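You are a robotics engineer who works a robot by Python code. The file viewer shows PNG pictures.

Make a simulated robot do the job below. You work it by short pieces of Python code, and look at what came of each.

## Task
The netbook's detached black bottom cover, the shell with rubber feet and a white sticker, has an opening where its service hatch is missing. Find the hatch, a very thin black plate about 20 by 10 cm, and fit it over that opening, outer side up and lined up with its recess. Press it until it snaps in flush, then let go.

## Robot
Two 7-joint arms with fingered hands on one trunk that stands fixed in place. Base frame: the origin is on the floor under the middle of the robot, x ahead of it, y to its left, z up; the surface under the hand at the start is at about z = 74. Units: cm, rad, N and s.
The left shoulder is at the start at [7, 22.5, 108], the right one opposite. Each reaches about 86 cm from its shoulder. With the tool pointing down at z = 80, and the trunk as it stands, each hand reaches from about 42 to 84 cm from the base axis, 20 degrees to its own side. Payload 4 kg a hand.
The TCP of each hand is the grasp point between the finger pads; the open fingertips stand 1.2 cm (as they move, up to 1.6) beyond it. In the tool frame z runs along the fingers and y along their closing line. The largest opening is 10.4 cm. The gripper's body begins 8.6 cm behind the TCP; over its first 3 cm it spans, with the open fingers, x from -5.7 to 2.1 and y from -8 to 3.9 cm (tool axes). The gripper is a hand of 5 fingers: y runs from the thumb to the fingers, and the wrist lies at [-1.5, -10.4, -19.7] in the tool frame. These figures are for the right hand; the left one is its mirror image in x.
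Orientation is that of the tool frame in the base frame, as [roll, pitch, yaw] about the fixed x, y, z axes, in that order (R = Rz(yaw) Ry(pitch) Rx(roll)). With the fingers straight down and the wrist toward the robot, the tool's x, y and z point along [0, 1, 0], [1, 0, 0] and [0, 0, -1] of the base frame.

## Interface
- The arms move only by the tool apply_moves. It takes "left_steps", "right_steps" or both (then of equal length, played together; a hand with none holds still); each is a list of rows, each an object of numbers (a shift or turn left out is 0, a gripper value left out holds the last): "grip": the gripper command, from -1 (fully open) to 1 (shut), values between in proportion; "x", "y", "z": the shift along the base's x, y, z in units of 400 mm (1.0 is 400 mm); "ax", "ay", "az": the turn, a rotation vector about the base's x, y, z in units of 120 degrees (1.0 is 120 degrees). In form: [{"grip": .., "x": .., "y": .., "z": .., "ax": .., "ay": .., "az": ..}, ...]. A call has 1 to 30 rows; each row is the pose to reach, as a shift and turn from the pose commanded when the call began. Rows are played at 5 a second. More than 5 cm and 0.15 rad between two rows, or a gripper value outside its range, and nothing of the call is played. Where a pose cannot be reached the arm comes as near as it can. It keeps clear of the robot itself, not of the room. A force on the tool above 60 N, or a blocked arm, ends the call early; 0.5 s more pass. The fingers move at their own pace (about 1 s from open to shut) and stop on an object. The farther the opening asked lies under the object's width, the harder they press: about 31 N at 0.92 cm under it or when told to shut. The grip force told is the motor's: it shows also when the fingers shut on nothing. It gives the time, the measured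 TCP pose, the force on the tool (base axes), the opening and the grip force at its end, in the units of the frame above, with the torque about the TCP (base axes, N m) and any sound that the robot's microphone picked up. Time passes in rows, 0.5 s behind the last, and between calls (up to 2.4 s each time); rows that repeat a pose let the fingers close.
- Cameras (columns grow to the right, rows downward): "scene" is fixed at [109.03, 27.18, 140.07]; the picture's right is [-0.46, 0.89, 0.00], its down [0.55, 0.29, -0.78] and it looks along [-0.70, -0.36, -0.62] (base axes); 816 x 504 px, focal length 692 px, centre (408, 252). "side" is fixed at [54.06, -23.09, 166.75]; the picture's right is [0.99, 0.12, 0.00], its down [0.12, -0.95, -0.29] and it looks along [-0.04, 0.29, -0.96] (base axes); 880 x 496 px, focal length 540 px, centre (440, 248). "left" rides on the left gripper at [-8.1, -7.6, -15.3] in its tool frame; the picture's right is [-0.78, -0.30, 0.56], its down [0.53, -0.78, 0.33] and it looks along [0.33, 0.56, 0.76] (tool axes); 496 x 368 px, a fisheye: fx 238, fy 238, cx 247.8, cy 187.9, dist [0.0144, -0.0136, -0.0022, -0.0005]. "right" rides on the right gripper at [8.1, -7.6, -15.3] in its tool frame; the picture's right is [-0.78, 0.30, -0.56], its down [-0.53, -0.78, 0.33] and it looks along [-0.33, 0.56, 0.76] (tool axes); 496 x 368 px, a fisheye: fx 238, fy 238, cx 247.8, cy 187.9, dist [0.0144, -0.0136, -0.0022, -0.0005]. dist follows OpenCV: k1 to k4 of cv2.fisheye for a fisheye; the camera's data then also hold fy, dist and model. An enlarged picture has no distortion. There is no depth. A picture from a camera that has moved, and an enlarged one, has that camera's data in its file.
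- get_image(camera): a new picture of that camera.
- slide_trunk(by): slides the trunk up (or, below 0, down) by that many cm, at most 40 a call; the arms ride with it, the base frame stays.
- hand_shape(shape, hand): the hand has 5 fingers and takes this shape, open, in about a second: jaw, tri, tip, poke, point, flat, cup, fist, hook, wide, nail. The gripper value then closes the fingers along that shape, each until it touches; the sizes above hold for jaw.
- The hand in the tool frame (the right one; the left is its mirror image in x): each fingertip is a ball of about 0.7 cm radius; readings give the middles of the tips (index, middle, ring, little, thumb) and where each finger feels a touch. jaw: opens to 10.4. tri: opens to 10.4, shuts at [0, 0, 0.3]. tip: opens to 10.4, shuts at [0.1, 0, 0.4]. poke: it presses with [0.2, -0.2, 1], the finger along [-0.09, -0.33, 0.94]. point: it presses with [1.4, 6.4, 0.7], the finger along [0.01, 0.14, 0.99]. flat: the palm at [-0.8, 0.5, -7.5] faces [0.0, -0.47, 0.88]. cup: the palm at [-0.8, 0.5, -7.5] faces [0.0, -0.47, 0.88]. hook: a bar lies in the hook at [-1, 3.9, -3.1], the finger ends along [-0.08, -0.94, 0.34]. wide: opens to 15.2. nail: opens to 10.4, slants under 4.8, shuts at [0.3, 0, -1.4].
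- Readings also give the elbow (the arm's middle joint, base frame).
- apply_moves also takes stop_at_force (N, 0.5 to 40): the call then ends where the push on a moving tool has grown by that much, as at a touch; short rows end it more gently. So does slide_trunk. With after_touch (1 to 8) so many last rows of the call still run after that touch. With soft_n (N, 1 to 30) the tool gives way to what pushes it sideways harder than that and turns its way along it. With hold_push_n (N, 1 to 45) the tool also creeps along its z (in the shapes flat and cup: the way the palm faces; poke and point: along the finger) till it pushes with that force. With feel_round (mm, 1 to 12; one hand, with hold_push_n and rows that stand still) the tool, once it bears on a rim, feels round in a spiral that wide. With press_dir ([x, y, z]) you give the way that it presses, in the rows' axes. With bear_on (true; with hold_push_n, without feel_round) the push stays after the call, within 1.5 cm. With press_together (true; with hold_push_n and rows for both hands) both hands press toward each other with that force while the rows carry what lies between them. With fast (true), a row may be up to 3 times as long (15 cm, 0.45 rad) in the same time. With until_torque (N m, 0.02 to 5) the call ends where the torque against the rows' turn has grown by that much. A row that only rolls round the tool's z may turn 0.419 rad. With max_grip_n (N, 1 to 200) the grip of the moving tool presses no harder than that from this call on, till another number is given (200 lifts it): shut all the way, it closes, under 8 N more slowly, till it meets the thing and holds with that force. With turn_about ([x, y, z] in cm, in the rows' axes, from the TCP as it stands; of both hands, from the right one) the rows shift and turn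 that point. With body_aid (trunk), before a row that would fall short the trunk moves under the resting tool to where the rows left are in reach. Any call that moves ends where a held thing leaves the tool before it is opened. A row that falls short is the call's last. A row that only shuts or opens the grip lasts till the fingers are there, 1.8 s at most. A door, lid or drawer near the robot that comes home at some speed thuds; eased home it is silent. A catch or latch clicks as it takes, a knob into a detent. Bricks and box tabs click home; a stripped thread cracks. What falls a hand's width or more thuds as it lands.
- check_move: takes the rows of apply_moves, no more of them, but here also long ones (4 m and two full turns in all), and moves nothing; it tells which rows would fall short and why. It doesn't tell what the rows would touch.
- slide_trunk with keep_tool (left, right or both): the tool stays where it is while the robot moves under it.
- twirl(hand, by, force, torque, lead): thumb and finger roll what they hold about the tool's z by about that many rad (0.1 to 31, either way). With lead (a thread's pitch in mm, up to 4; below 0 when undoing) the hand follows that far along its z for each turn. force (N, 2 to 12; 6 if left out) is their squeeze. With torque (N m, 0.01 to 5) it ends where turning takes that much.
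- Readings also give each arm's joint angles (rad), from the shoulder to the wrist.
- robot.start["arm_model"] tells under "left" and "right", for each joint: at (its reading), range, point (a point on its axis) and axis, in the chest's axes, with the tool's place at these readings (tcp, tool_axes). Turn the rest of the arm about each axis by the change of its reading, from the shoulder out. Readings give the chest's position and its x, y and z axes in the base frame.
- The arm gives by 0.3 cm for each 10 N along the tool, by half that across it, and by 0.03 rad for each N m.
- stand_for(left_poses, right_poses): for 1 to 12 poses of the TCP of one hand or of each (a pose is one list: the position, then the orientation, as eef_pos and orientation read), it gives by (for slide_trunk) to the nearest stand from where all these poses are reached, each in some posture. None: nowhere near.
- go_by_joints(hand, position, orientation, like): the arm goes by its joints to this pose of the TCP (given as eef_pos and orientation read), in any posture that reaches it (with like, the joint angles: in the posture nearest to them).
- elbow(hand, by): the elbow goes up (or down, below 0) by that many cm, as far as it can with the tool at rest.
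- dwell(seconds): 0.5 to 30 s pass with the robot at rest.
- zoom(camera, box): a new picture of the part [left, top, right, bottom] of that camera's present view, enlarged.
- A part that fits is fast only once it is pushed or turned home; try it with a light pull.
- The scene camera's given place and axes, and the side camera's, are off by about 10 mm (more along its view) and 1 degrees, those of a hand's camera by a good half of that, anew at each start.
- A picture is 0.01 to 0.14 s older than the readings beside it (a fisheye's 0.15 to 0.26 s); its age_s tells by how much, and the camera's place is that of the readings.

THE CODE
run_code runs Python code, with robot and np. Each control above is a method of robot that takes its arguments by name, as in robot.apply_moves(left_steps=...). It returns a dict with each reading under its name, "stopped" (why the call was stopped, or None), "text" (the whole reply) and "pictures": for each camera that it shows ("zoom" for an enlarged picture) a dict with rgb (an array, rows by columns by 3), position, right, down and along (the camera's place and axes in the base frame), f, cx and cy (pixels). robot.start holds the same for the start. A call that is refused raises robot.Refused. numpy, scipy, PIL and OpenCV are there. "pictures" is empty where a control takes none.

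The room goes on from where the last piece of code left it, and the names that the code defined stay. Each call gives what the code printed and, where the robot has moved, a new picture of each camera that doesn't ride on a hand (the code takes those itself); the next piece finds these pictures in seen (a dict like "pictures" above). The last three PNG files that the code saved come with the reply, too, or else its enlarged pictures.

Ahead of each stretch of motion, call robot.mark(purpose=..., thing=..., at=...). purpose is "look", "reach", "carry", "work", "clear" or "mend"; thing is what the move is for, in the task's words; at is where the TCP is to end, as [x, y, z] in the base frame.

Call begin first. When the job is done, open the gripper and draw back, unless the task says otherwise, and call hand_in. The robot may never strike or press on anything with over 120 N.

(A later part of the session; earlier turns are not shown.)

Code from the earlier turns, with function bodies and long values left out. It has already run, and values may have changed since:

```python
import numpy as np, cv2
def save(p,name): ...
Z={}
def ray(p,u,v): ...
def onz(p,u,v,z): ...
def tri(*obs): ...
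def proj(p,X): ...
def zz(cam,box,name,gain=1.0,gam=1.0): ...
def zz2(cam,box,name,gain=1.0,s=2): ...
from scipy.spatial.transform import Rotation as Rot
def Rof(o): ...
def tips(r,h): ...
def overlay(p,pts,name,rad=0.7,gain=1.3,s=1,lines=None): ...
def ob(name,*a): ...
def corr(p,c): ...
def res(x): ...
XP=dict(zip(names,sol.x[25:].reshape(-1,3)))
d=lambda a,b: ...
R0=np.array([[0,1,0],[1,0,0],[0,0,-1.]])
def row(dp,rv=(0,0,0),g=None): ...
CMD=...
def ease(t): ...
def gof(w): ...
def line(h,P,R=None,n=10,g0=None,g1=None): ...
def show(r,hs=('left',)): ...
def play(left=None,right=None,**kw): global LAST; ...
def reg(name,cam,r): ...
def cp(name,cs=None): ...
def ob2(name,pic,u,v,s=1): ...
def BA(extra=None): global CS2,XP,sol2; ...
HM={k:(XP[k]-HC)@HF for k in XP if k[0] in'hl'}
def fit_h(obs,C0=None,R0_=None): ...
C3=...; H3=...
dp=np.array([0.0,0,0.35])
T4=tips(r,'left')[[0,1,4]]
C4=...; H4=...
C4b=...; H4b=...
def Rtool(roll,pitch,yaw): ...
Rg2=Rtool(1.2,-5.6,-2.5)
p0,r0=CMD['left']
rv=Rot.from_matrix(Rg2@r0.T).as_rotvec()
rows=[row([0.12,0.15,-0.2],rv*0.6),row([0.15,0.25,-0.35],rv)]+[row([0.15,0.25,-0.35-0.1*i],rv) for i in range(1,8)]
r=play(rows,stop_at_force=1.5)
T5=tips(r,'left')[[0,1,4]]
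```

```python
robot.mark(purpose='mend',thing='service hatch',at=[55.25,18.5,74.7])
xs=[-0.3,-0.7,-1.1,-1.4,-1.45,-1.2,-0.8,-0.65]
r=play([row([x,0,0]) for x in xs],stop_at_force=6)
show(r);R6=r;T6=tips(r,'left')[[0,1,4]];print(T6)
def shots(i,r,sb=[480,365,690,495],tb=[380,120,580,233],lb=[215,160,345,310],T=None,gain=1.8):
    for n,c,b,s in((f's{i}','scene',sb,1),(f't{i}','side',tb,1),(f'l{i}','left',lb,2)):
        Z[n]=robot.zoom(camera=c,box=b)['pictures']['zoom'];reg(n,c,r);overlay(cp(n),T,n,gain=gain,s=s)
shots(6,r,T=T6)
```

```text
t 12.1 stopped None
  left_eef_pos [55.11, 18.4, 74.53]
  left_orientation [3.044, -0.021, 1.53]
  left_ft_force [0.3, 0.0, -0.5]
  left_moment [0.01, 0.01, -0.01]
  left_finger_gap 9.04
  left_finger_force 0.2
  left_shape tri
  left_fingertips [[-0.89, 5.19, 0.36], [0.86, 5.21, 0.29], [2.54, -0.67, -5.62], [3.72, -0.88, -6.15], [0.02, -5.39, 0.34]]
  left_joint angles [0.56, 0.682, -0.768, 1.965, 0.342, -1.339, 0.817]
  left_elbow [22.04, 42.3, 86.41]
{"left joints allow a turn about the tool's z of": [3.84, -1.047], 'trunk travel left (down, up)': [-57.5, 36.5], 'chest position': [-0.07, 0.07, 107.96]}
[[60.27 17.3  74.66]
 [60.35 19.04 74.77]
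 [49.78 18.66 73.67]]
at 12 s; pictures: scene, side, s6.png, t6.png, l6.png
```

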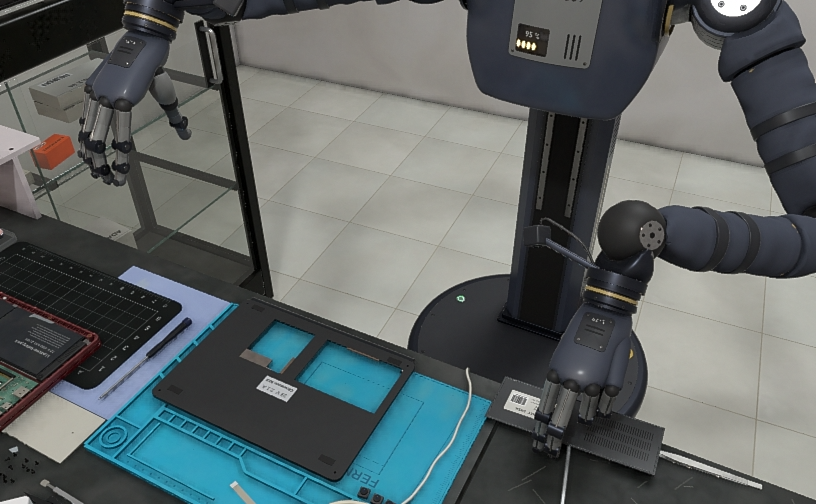

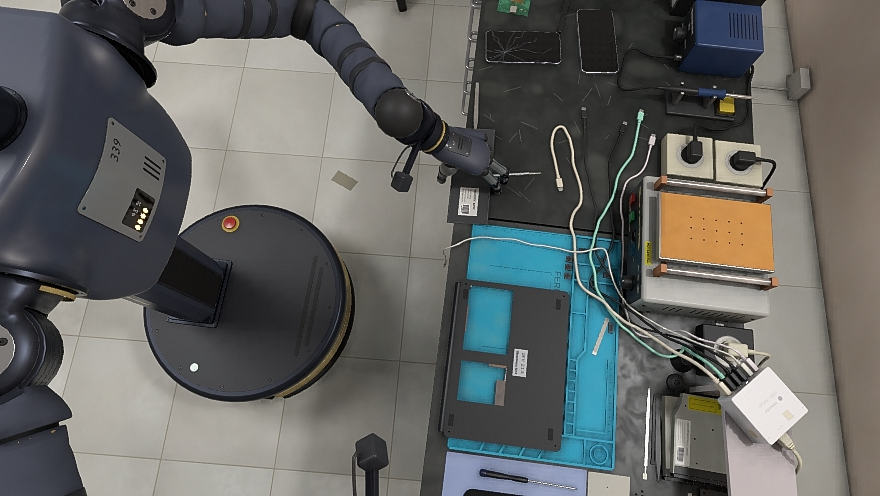

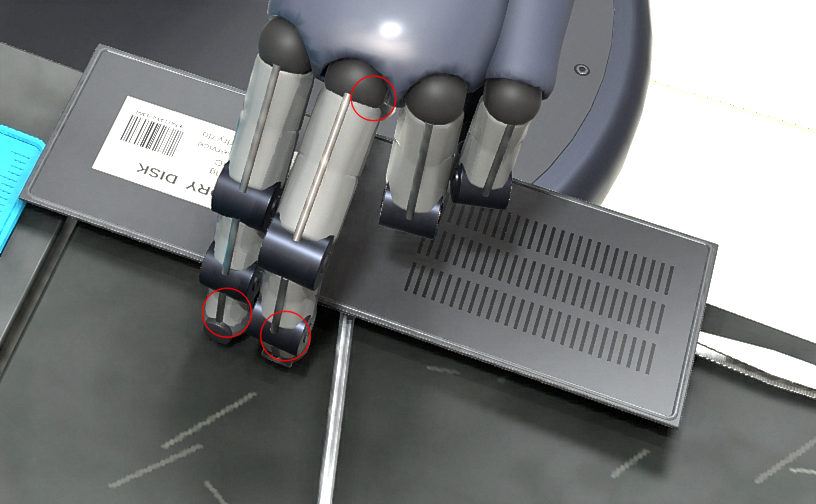

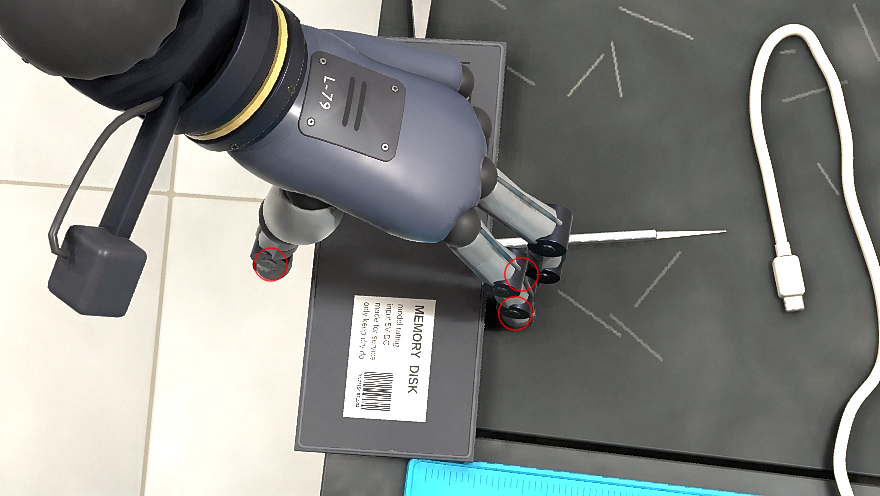

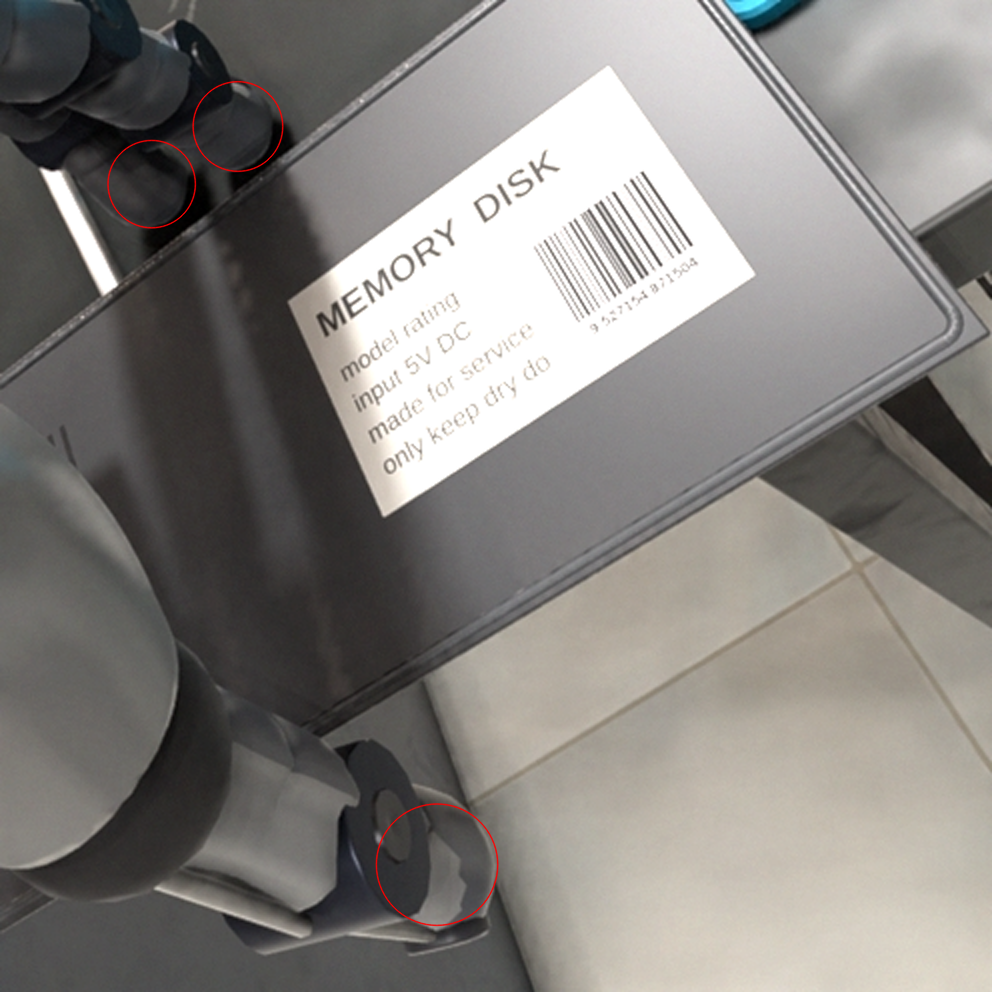

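```python
o6=[('hNR','s6',100,43,1),('hFR','s6',20,197,1),('hFL','s6',678,425,1),('hNL','s6',718,244,1),('lNR','s6',128,96,1),('lFR','s6',92,166,1),
 ('hNR','t6',294,450,1),('hFR','t6',474,459,1),('hFL','t6',507,41,1),('lNR','t6',343,416,1),('lFR','t6',426,422,1),('lFL','t6',436,300,1),('lNL','t6',354,295,1)]
C6,H6=fit_h(o6)
print((T6-C6)@H6)
C6b,H6b=fit_h(o6+[('lNR','l6',756,273,2),('lFR','l6',609,65,2),('lFL','l6',287,301,2),('lNL','l6',384,517,2),('hNR','l6',990,332,2)])
print((T6-C6b)@H6b)
print(CMD['left'][0])
Z['s6a']=robot.zoom(camera='scene',box=[490,385,626,469])['pictures']['zoom'];reg('s6a','scene',R6)
Z['t6a']=robot.zoom(camera='side',box=[410,140,556,223])['pictures']['zoom'];reg('t6a','side',R6)
Z['l6a']=robot.zoom(camera='left',box=[215,160,275,220])['pictures']['zoom'];reg('l6a','left',R6)
a=cv2.resize(np.clip(Z['s6a']['rgb'][280:460,210:450]*2.6,0,255).astype(np.uint8),None,fx=4,fy=4,interpolation=cv2.INTER_CUBIC)
b=cv2.resize(np.clip(Z['t6a']['rgb'][190:340,140:620]*2.2,0,255).astype(np.uint8),None,fx=2,fy=2,interpolation=cv2.INTER_CUBIC)
save(np.vstack([a,b]),'crop.png')
overlay(cp('l6a'),None,'l6a',gain=3.5,s=2)
```

```text
res [-0.3  0.1 -0.6 -1.6  1.1  0.6  0.7 -0.2 -0.  -0.2 -0.5  1.2  0.1 -0.1 -0.8  1.3 -0.6  0.1 -0.1  0.7 -0.  -0.3  0.3 -1.2  0.7  0.3]
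C [55.28 19.94 74.65] rpy deg [ 1.58 -6.14  1.29]
hNR [51.84 10.31 74.  ]
hFR [59.2  10.5  74.79]
hFL [58.71 29.57 75.31]
hNL [51.36 29.38 74.52]
[[ 4.91 -2.77 -0.45]
 [ 5.04 -1.02 -0.4 ]
 [-5.59 -1.17 -0.36]]
res [ 0.5  0.7 -0.  -1.   1.4  0.8  1.3 -0.   0.7  0.3  0.1  1.8 -0.9 -0.2 -1.9  1.5 -1.1  0.2 -1.1  0.8 -1.1 -0.1 -0.6 -1.1 -0.1  0.3  0.2 -0.6 -0.
 -1.4 -0.  -1.6  0.8 -1.9 -0.6 -0.9]
C [55.25 19.95 74.61] rpy deg [ 1.71 -6.09  1.21]
hNR [51.8  10.33 73.93]
hFR [59.16 10.51 74.72]
hFL [58.69 29.58 75.29]
hNL [51.34 29.39 74.5 ]
[[ 4.94 -2.77 -0.4 ]
 [ 5.08 -1.03 -0.35]
 [-5.56 -1.19 -0.32]]
[55.22 18.49 74.71]
at 12 s; pictures: crop.png, l6a.png
```

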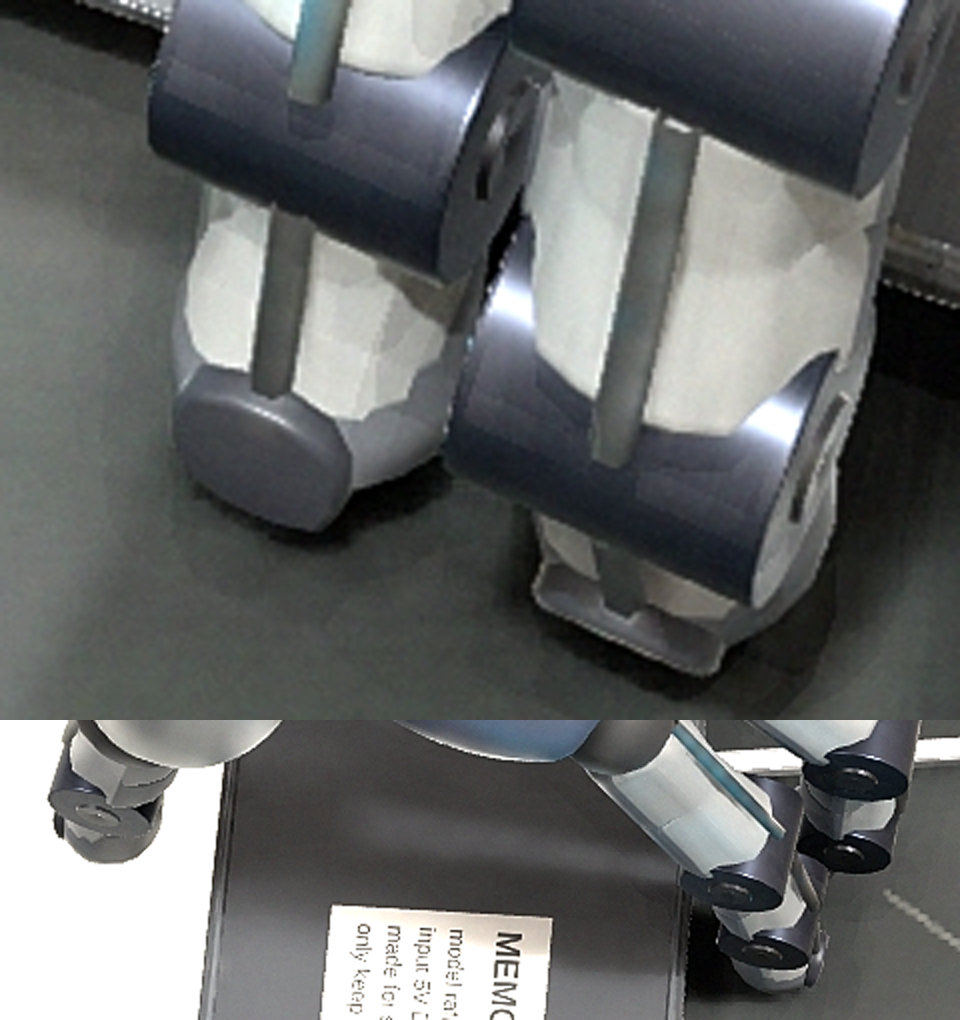

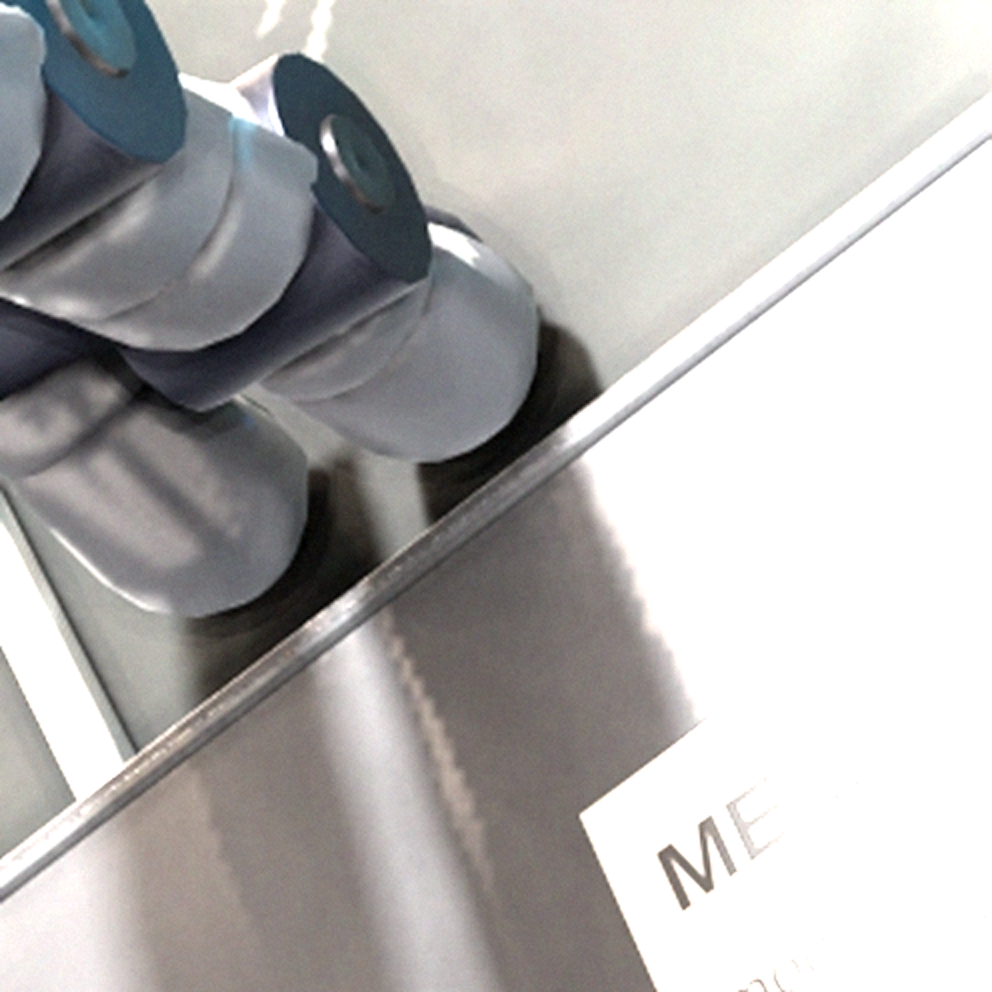

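```python
Rg3=Rtool(1.6,-6.0,1.0)
p0,r0=CMD['left'];rv=Rot.from_matrix(Rg3@r0.T).as_rotvec()
dp=np.array([0.2,-0.15,0.08])
robot.mark(purpose='mend',thing='service hatch',at=[float(v) for v in p0+dp])
r=play([row(dp*0.6,rv*0.6,g=gof(9.0)),row(dp,rv,g=gof(8.4)),row(dp,rv,g=1),row(dp,rv,g=1),row(dp,rv,g=1)],max_grip_n=6)
show(r);R7=r;T7=tips(r,'left')[[0,1,4]];print(T7)
shots(7,r,T=None)
```

```text
t 14.4 stopped None
  left_eef_pos [55.49, 18.43, 74.9]
  left_orientation [3.038, -0.024, 1.588]
  left_ft_force [-0.3, -1.1, 0.3]
  left_mean force [0.0, 0.14, 0.25]
  left_moment [0.0, -0.03, 0.01]
  left_finger_gap 6.9
  left_finger_force 6.0
  left_shape tri
  left_fingertips [[-0.96, 4.0, 0.37], [0.89, 4.05, 0.37], [2.47, -0.72, -6.06], [3.51, -0.8, -6.57], [-0.02, -4.34, 0.17]]
  left_touch [[-0.84, 3.49, 0.06], [0.74, 3.69, 0.35], None, None, [0.06, -3.94, 0.08]]
  left_joint angles [0.565, 0.654, -0.77, 1.96, 0.295, -1.382, 0.86]
  left_elbow [22.71, 41.68, 85.86]
{"left joints allow a turn about the tool's z of": [3.84, -1.396], 'trunk travel left (down, up)': [-57.5, 36.5], 'chest position': [-0.08, 0.07, 107.96]}
[[59.52 17.54 74.92]
 [59.54 19.39 74.97]
 [51.19 18.35 74.28]]
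at 14 s; pictures: scene, side, s7.png, t7.png, l7.png
```

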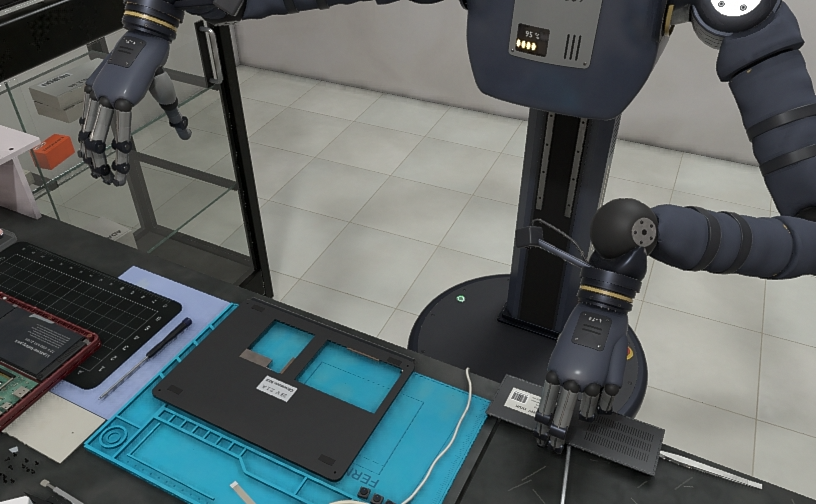

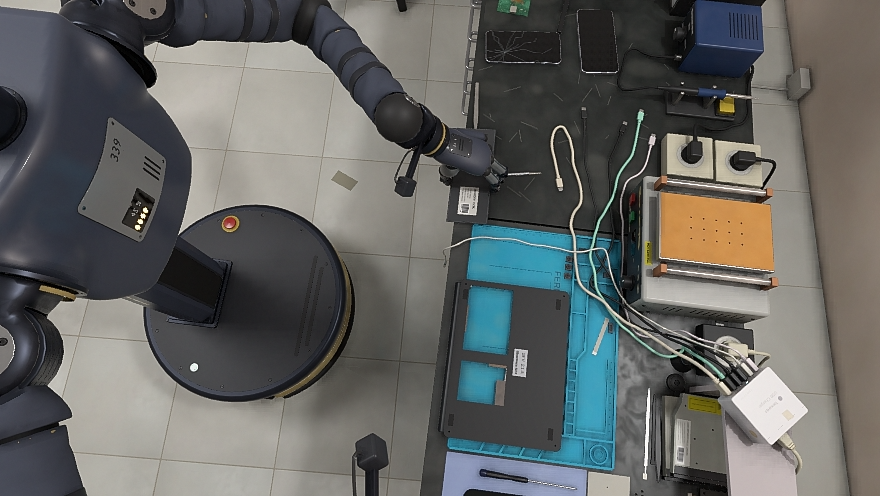

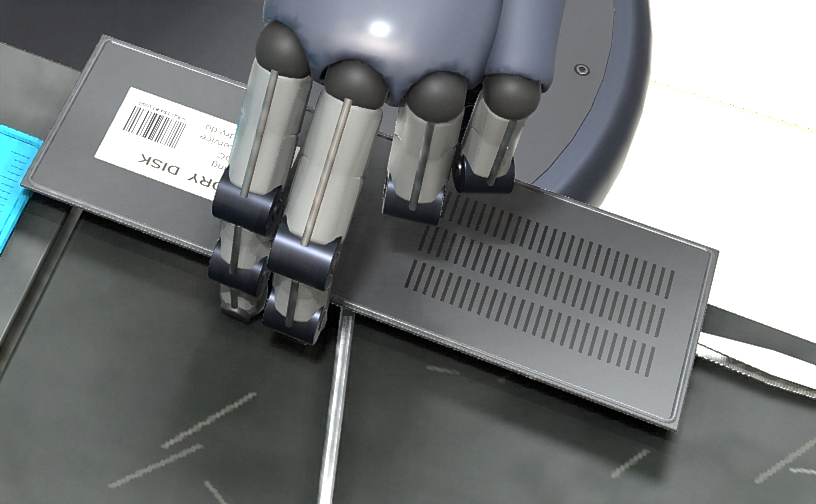

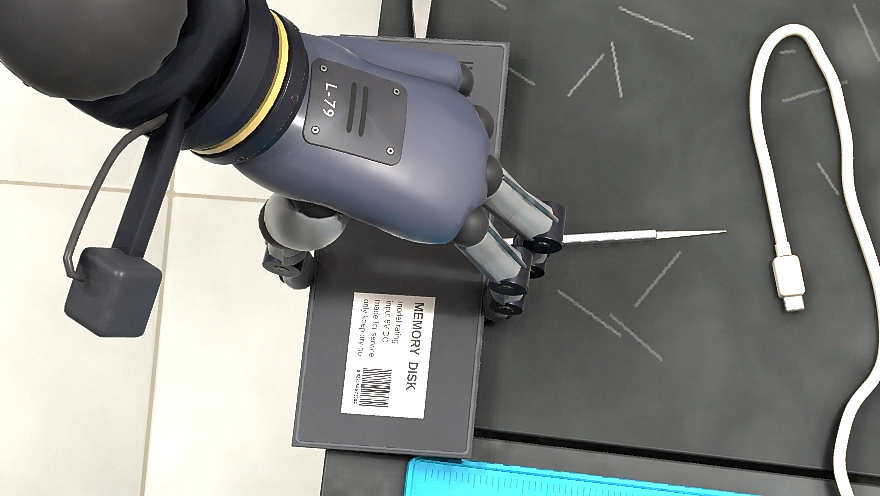

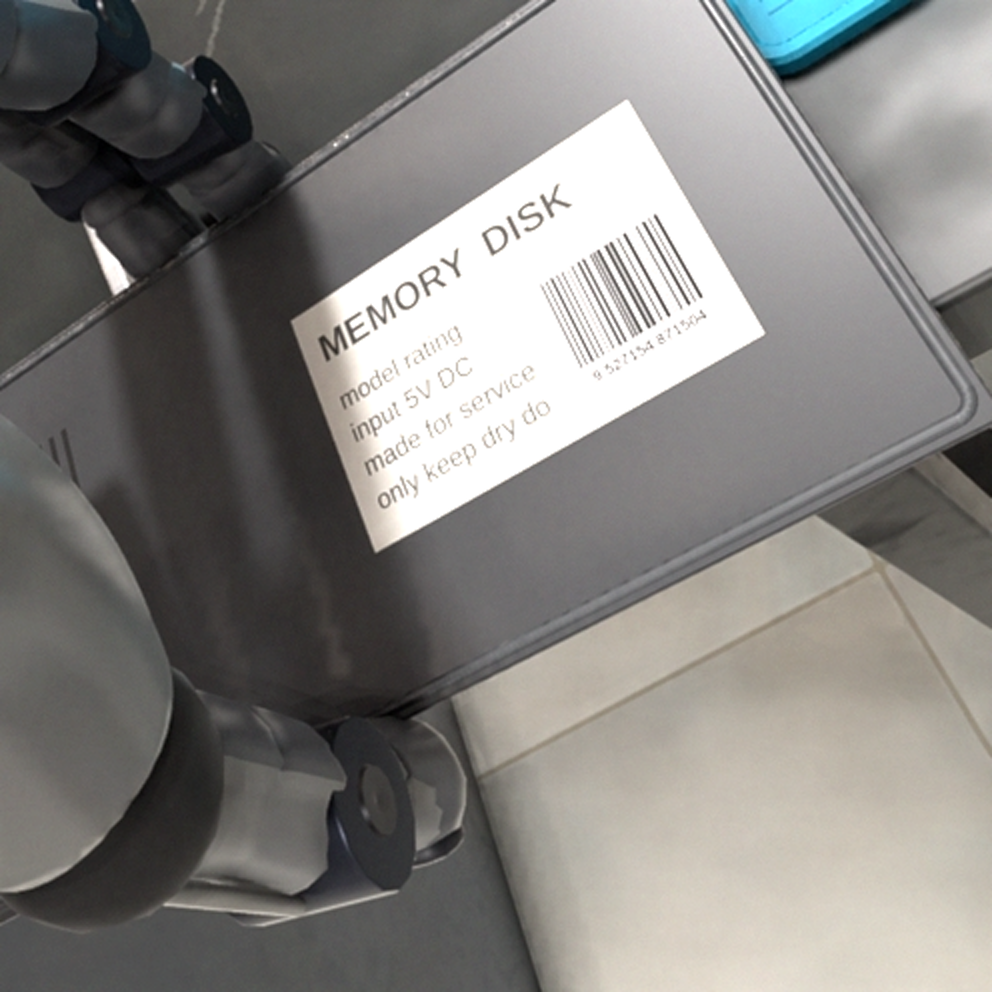

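```python
o7=[('hNR','s7',104,34,1),('hFR','s7',21,184,1),('hFL','s7',676,428,1),('hNL','s7',719,250,1),('lNR','s7',131,86,1),('lFR','s7',94,156,1),
 ('hNR','t7',291,446,1),('hFR','t7',472,457,1),('hFL','t7',511,41,1),('lNR','t7',341,413,1),('lFR','t7',424,419,1),('lFL','t7',436,297,1),('lNL','t7',354,292,1)]
C7,H7=fit_h(o7)
print((T7-C7)@H7)
print('cmd',CMD['left'][0])
OC=np.array([(XP['bFL'][0]+XP['bFR'][0]+XP['sFR'][0]+XP['bNR'][0]+XP['sNL'][0]+XP['sNR'][0])/6,(XP['bFL'][1]+(XP['sFR'][1]+XP['sNR'][1])/2)/2,75.04]);print(OC)
def tool_for(Ch,Hh,Cn,Hn):
    p,Rr=CMD['left'];D=Hn@Hh.T
    return Cn+D@(p-Ch),D@Rr
Ht=Rot.from_euler('z',-0.1,degrees=True).as_matrix()
Pt_,Rt_=tool_for(C7,H7,OC+[0,0,2.4],Ht);print(Pt_,Rot.from_matrix(Rt_).as_euler('xyz'))
from scipy.interpolate import CubicSpline
def carry_rows(P,R,n=16,up=3.2):
    p0,r0=CMD['left'];rv=Rot.from_matrix(R@r0.T).as_rotvec();d=np.array(P)-p0;rows=[]
    for i in range(1,n+1):
        t=i/n; s=ease(np.clip((t-0.17)/0.83,0,1))
        zu=up*ease(min(1,t/0.33)); z=zu+(d[2]-up)*ease(np.clip((t-0.6)/0.4,0,1))
        rows.append(row([d[0]*s,d[1]*s,z],rv*s))
    return rows
rows=carry_rows(Pt_,Rt_,17,4.0)
print(np.array([[w['x'],w['y'],w['z']] for w in rows])*40)
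print(robot.check_move(left_steps=rows)['text'])
```

```text
res [-0.4 -0.1 -0.6 -1.5  1.   0.5  0.7 -0.4 -0.1  0.7 -0.8  0.6  0.4 -0.5 -1.2  0.5 -0.6  0.5 -0.2 -0.   0.  -0.3  0.3 -0.5  0.6  0.4]
C [55.3  19.95 74.86] rpy deg [ 0.52 -6.83  0.48]
hNR [51.71 10.36 74.33]
hFR [59.07 10.45 75.21]
hFL [58.88 29.53 75.38]
hNL [51.54 29.44 74.5 ]
[[ 4.18 -2.45 -0.41]
 [ 4.22 -0.6  -0.38]
 [-4.16 -1.56 -0.07]]
cmd [55.42 18.34 74.79]
[ 61.02 -10.69  75.04]
[ 61.12 -12.29  77.37] [-3.13 -0.02  1.58]
[[  0.    -0.     0.34]
 [  0.    -0.     1.16]
 [  0.    -0.01   2.21]
 [  0.1   -0.54   3.2 ]
 [  0.34  -1.85   3.87]
 [  0.71  -3.81   4.  ]
 [  1.17  -6.28   4.  ]
 [  1.7   -9.14   4.  ]
 [  2.28 -12.26   4.  ]
 [  2.88 -15.5    4.  ]
 [  3.48 -18.73   3.95]
 [  4.06 -21.82   3.76]
 [  4.58 -24.64   3.48]
 [  5.03 -27.07   3.17]
 [  5.39 -28.96   2.88]
 [  5.62 -30.19   2.67]
 [  5.7  -30.63   2.58]]
every row is in reach
left fingertips at the last pose, as now bent (base frame): [[65.1, -13.2, 76.9], [65.1, -11.5, 76.9], [60.5, -9.9, 83.5], [60.4, -8.8, 84.0], [56.7, -12.3, 77.1]]
at 14 s; pictures: scene, side
```

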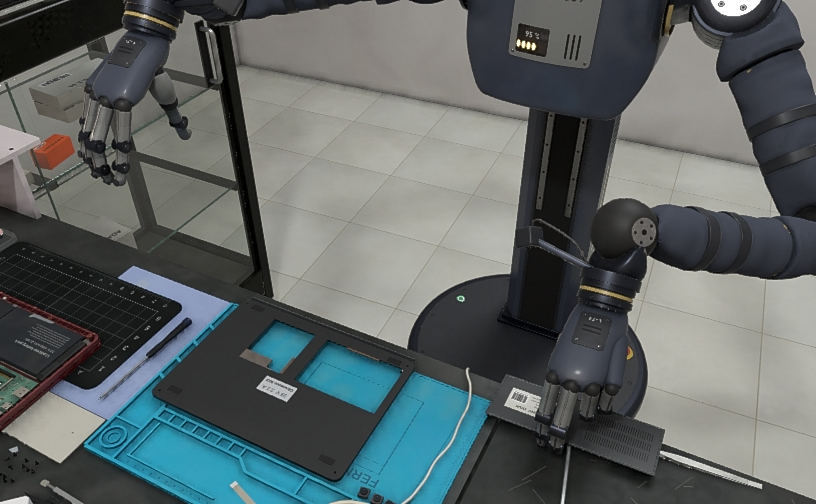

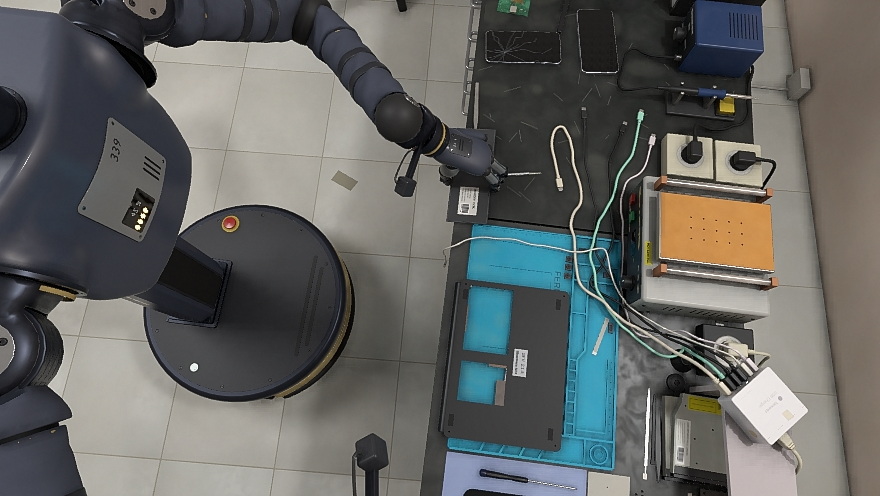

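```python
BOX={'tL':('side',[420,268,566,351]),'tR':('side',[415,345,561,428]),'sL':('scene',[295,335,431,419]),'sR':('scene',[215,300,351,384])}
for n,(c,b) in BOX.items():
    Z[n+'0']=robot.zoom(camera=c,box=b)['pictures']['zoom'];reg(n+'0',c,R7)
Z['r0']=robot.zoom(camera='right',box=[10,160,130,290])['pictures']['zoom'];reg('r0','right',R7)
robot.mark(purpose='carry',thing='service hatch',at=[float(v) for v in Pt_-[0,0,1.3]])
r=play(rows)
show(r);R8=r
for n,(c,b) in BOX.items():
    Z[n+'8']=robot.zoom(camera=c,box=b)['pictures']['zoom'];reg(n+'8',c,r)
def sv(names,out,gain=1.8):
    save(np.vstack([np.clip(Z[n]['rgb']*gain,0,255).astype(np.uint8) for n in names]),out+'.png')
sv(['tL0','tR0'],'t0');sv(['tL8','tR8'],'t8');sv(['sL8','sR8'],'s8')
```

```text
t 18.2 stopped None
  left_eef_pos [61.12, -12.26, 77.1]
  left_orientation [-3.124, -0.021, 1.573]
  left_ft_force [0.1, -0.8, -0.8]
  left_moment [0.0, -0.01, 0.01]
  left_finger_gap 6.19
  left_finger_force 5.6
  left_shape tri
  left_fingertips [[-0.89, 3.71, 0.38], [0.73, 3.43, 0.25], [2.41, -0.56, -6.67], [3.74, -0.62, -7.0], [-0.04, -4.08, 0.25]]
  left_touch [[-0.93, 3.83, -0.96], [0.85, 3.78, -0.84], None, None, [-0.03, -3.52, 0.15]]
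  left_joint angles [1.091, -0.148, -1.189, 1.115, 0.365, -1.456, 1.103]
  left_elbow [35.99, 15.9, 93.75]
{"left joints allow a turn about the tool's z of": [1.745, -0.349], 'trunk travel left (down, up)': [-57.5, 36.5], 'chest position': [-0.06, 0.05, 107.92]}
at 18 s; pictures: scene, side, t0.png, t8.png, s8.png
```

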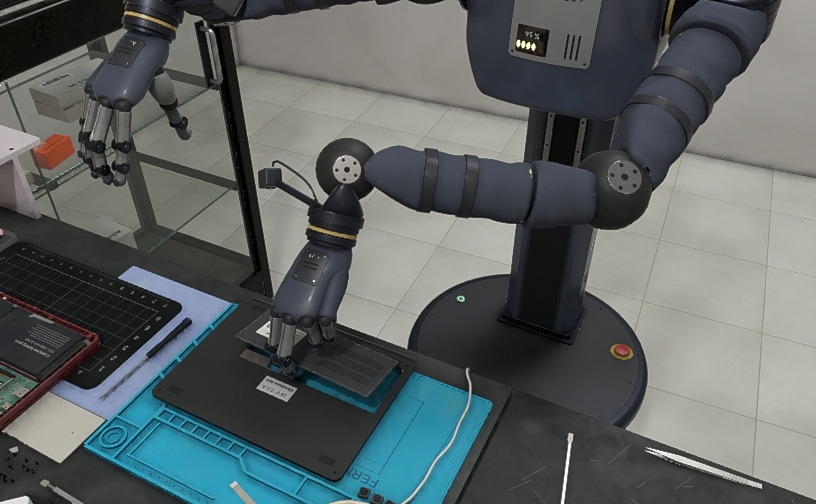

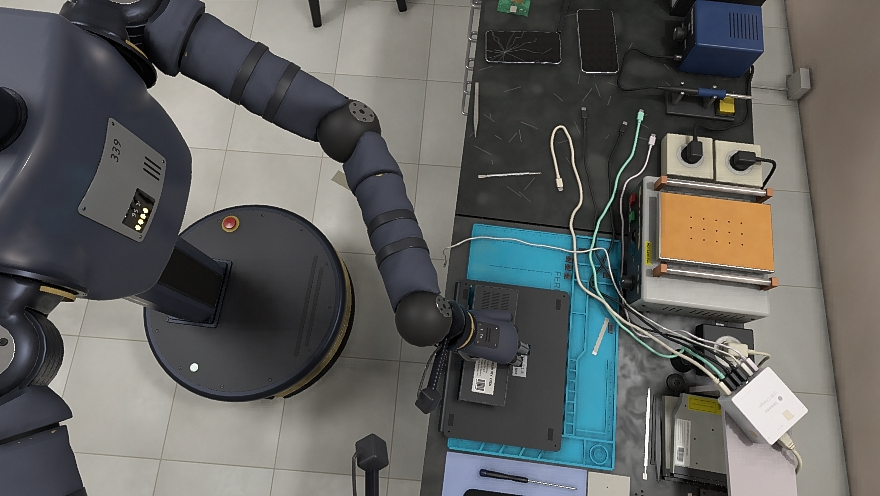

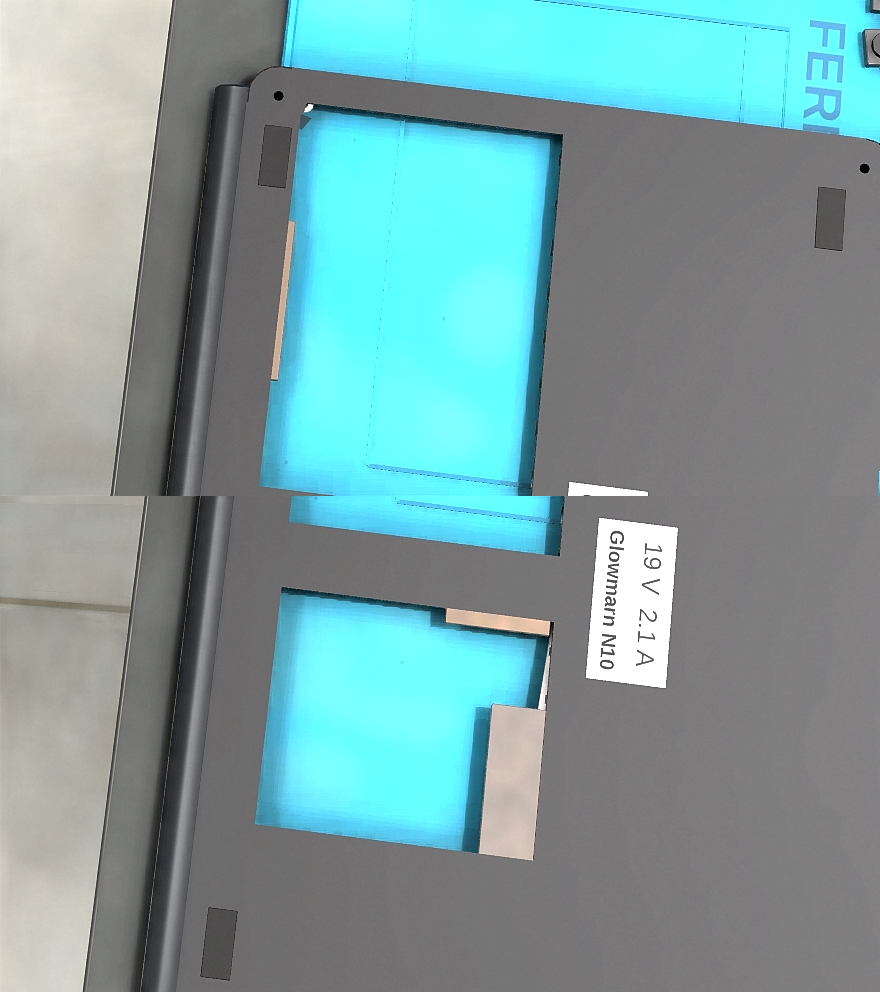

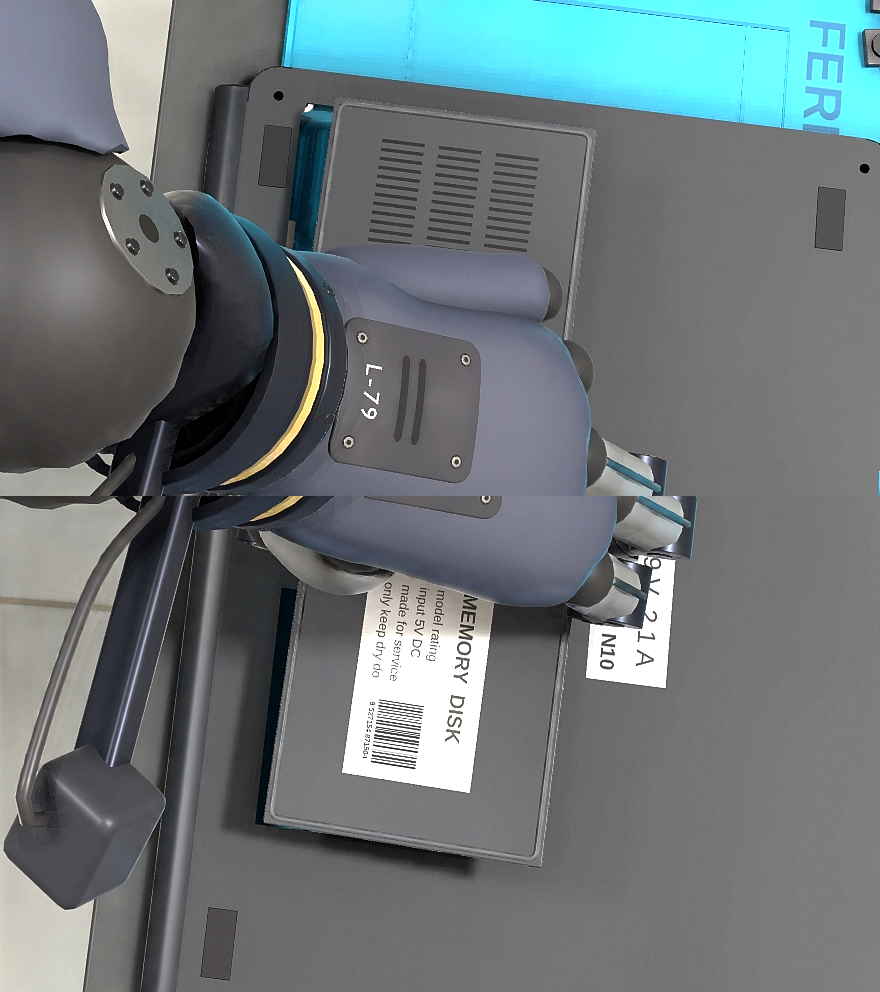

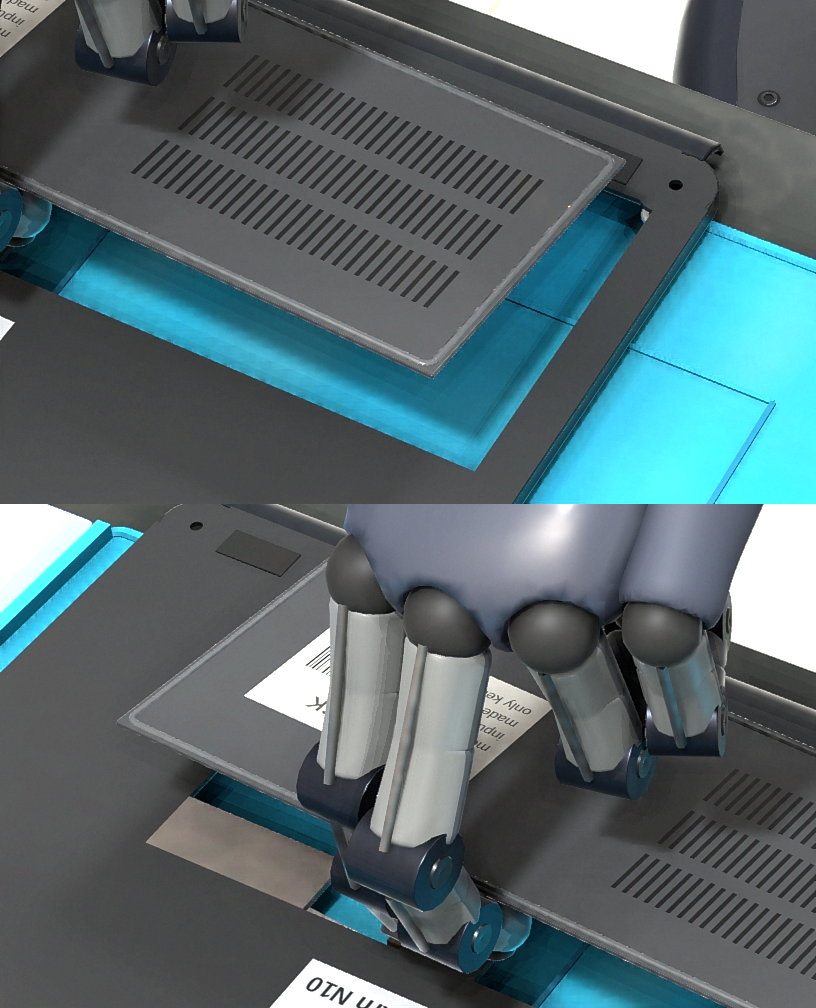

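```python
RC={'NL':onz(cp('tL0'),304.5,103.5,75.04),'FL':onz(cp('tL0'),562.5,134.5,75.04),'NR':onz(cp('tR0'),255.5,328.5,75.04),'FR':onz(cp('tR0'),534.5,364.5,75.04)}
print(RC, np.mean(list(RC.values()),0))
print(tri((cp('tL0'),562.5,134.5),(cp('a2'),475.5,470.5)),tri((cp('tR0'),255.5,328.5),(cp('a1'),300.5,82.5)),tri((cp('tR0'),534.5,364.5),(cp('a1'),86.5,308.5)))
o8=[('hNL','tL8',335,97,1),('hFL','tL8',597,128,1),('hNR','tR8',263,339,1),('hFR','tR8',543,370,1),('lNR','tR8',342,277,1),('lFR','tR8',470,297,1),
('hNL','sL8',627,157,1),('hFL','sL8',432,377,1),('hFR','sR8',117,217,1),('lFR','sR8',244,192,1)]
C8,H8=fit_h(o8,OC+[0,0,2.5],np.eye(3))
T8=tips(R8,'left')[[0,1,4]];print(T8,(T8-C8)@H8,CMD['left'][0])
Z['l8']=robot.zoom(camera='left',box=[200,150,370,320])['pictures']['zoom'];reg('l8','left',R8);overlay(cp('l8'),T8,'l8',gain=1.8,s=2)
Z['r8']=robot.zoom(camera='right',box=[10,160,130,290])['pictures']['zoom'];reg('r8','right',R8);overlay(cp('r8'),T8,'r8',gain=1.8,s=2)
```

```text
{'NL': array([57.29, -1.02, 75.04]), 'FL': array([64.8 , -1.  , 75.04]), 'NR': array([ 57.21, -20.32,  75.04]), 'FR': array([ 64.85, -20.32,  75.04])} [ 61.04 -10.66  75.04]
(array([64.81, -0.97, 74.93]), [np.float64(0.0030395746939728186), np.float64(0.0030395746939767126)]) (array([ 57.22, -20.34,  75.13]), [np.float64(0.021136019518939318), np.float64(0.02113601951893243)]) (array([ 64.84, -20.33,  75.14]), [np.float64(0.007905217862947837), np.float64(0.007905217862945374)])
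res [ -0.4   0.6  -0.7   1.1   0.3 -10.4  -0.5  -0.2   0.2  -0.5   1.1   0.   -1.5  -0.1  -0.3  -0.5   0.6   0.2  -0.4  -0.1]
C [ 61.37 -10.88  77.76] rpy deg [-1.26 -7.67 -1.96]
hNR [ 57.35 -20.3   77.47]
hFR [ 64.69 -20.52  78.46]
hFL [65.39 -1.46 78.04]
hNL [58.06 -1.23 77.06]
[[ 64.82 -13.13  76.64]
 [ 64.54 -11.52  76.81]
 [ 57.04 -12.31  76.92]] [[ 3.35 -2.1  -1.63]
 [ 3.04 -0.5  -1.38]
 [-4.36 -1.57 -0.29]] [ 61.12 -12.29  77.37]
at 18 s; pictures: l8.png, r8.png
```

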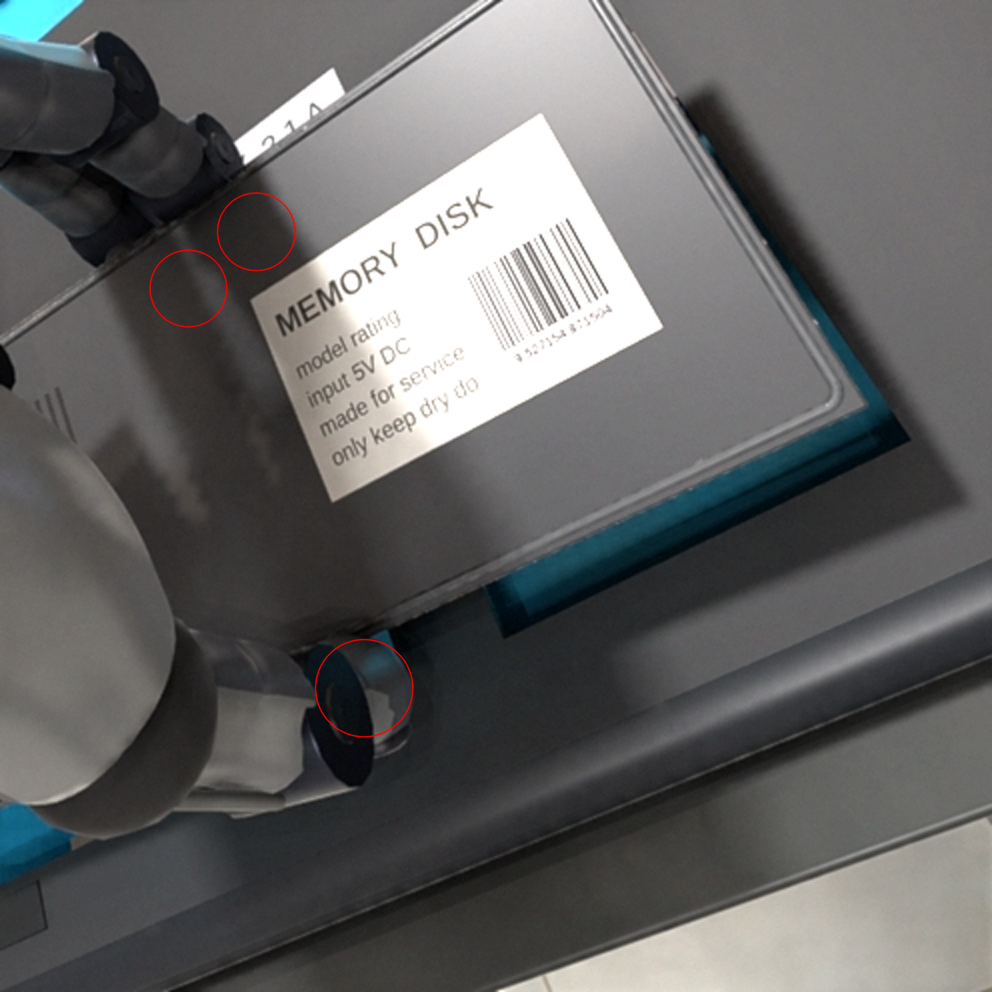

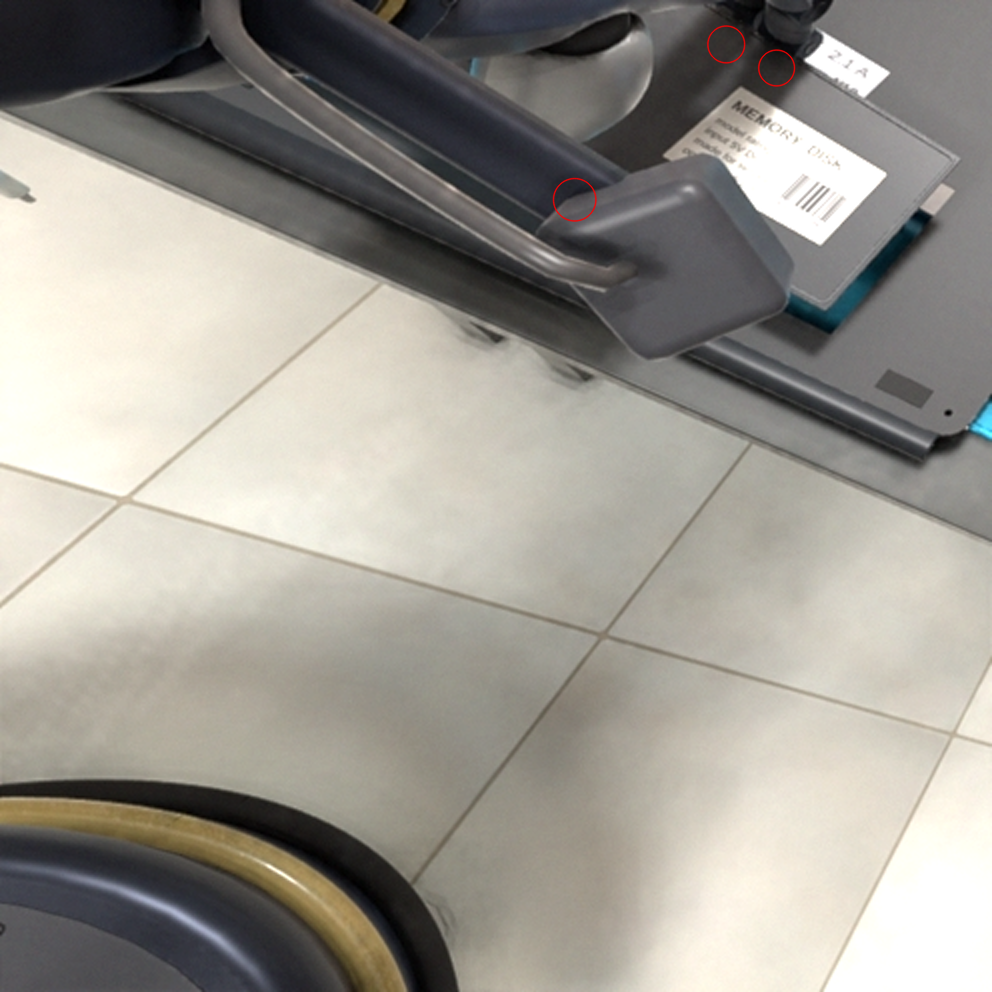

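```python
o8[2]=('hNR','tR8',263,325,1)
C8,H8=fit_h(o8,OC+[0,0,2.5],np.eye(3))
OC=np.array([61.04,-10.66,75.04])
def target(pitch,znear,xnear=57.32):
    Hn=Rot.from_euler('xyz',[0,pitch,-0.03],degrees=True).as_matrix()
    Cn=np.array([xnear,OC[1],znear])+Hn@np.array([3.7,0,0]);return Cn,Hn
Cn,Hn=target(-9.3,76.35)
Pn,Rn=tool_for(C8,H8,Cn,Hn)
D=Hn@H8.T
print(Pn,Pn-CMD['left'][0],Rot.from_matrix(Rn).as_euler('xyz'),'tips',Cn+(T8-C8)@D.T)
robot.mark(purpose='carry',thing='service hatch',at=[float(v) for v in Pn])
r=play(line('left',Pn,Rn,5),stop_at_force=4)
show(r);R9=r
def rec(i,r):
    for n,(c,b) in BOX.items():
        Z[n+i]=robot.zoom(camera=c,box=b)['pictures']['zoom'];reg(n+i,c,r)
    sv(['tL'+i,'tR'+i],'t'+i);sv(['sL'+i,'sR'+i],'s'+i)
rec('9',r)
```

```text
res [-0.1  0.1 -0.4  0.8  0.2  0.  -0.6 -0.5  0.1 -0.9  1.  -0.3 -1.2 -0.1 -0.3 -0.3  0.9  0.2 -0.1 -0.2]
C [ 61.37 -10.87  77.77] rpy deg [-1.25 -7.6  -2.01]
hNR [ 57.34 -20.28  77.48]
hFR [ 64.68 -20.51  78.46]
hFL [65.4  -1.45 78.05]
hNL [58.07 -1.22 77.07]
[ 60.78 -12.09  76.52] [-0.34  0.2  -0.86] [ 3.13 -0.04  1.62] tips [[ 64.54 -12.77  75.88]
 [ 64.19 -11.17  76.07]
 [ 56.72 -12.24  75.94]]
t 19.5 stopped None
  left_eef_pos [60.73, -12.15, 76.45]
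  left_orientation [3.127, -0.034, 1.615]
  left_ft_force [-1.2, -0.3, 0.5]
  left_moment [0.0, 0.01, -0.01]
  left_finger_gap 6.11
  left_finger_force 5.7
  left_shape tri
  left_fingertips [[-0.89, 3.71, 0.38], [0.93, 3.41, 0.39], [2.41, -0.56, -6.67], [3.74, -0.62, -7.0], [-0.04, -4.08, 0.25]]
  left_touch [[-0.86, 3.77, -1.01], [1.01, 3.83, -0.87], None, None, [0.04, -3.49, 0.09]]
  left_joint angles [1.162, -0.124, -1.363, 1.126, 0.459, -1.429, 1.26]
  left_elbow [37.07, 16.74, 95.73]
{"left joints allow a turn about the tool's z of": [1.745, -0.524], 'trunk travel left (down, up)': [-57.5, 36.5], 'chest position': [0.08, -0.05, 108.23]}
at 20 s; pictures: scene, side, t9.png, s9.png
```

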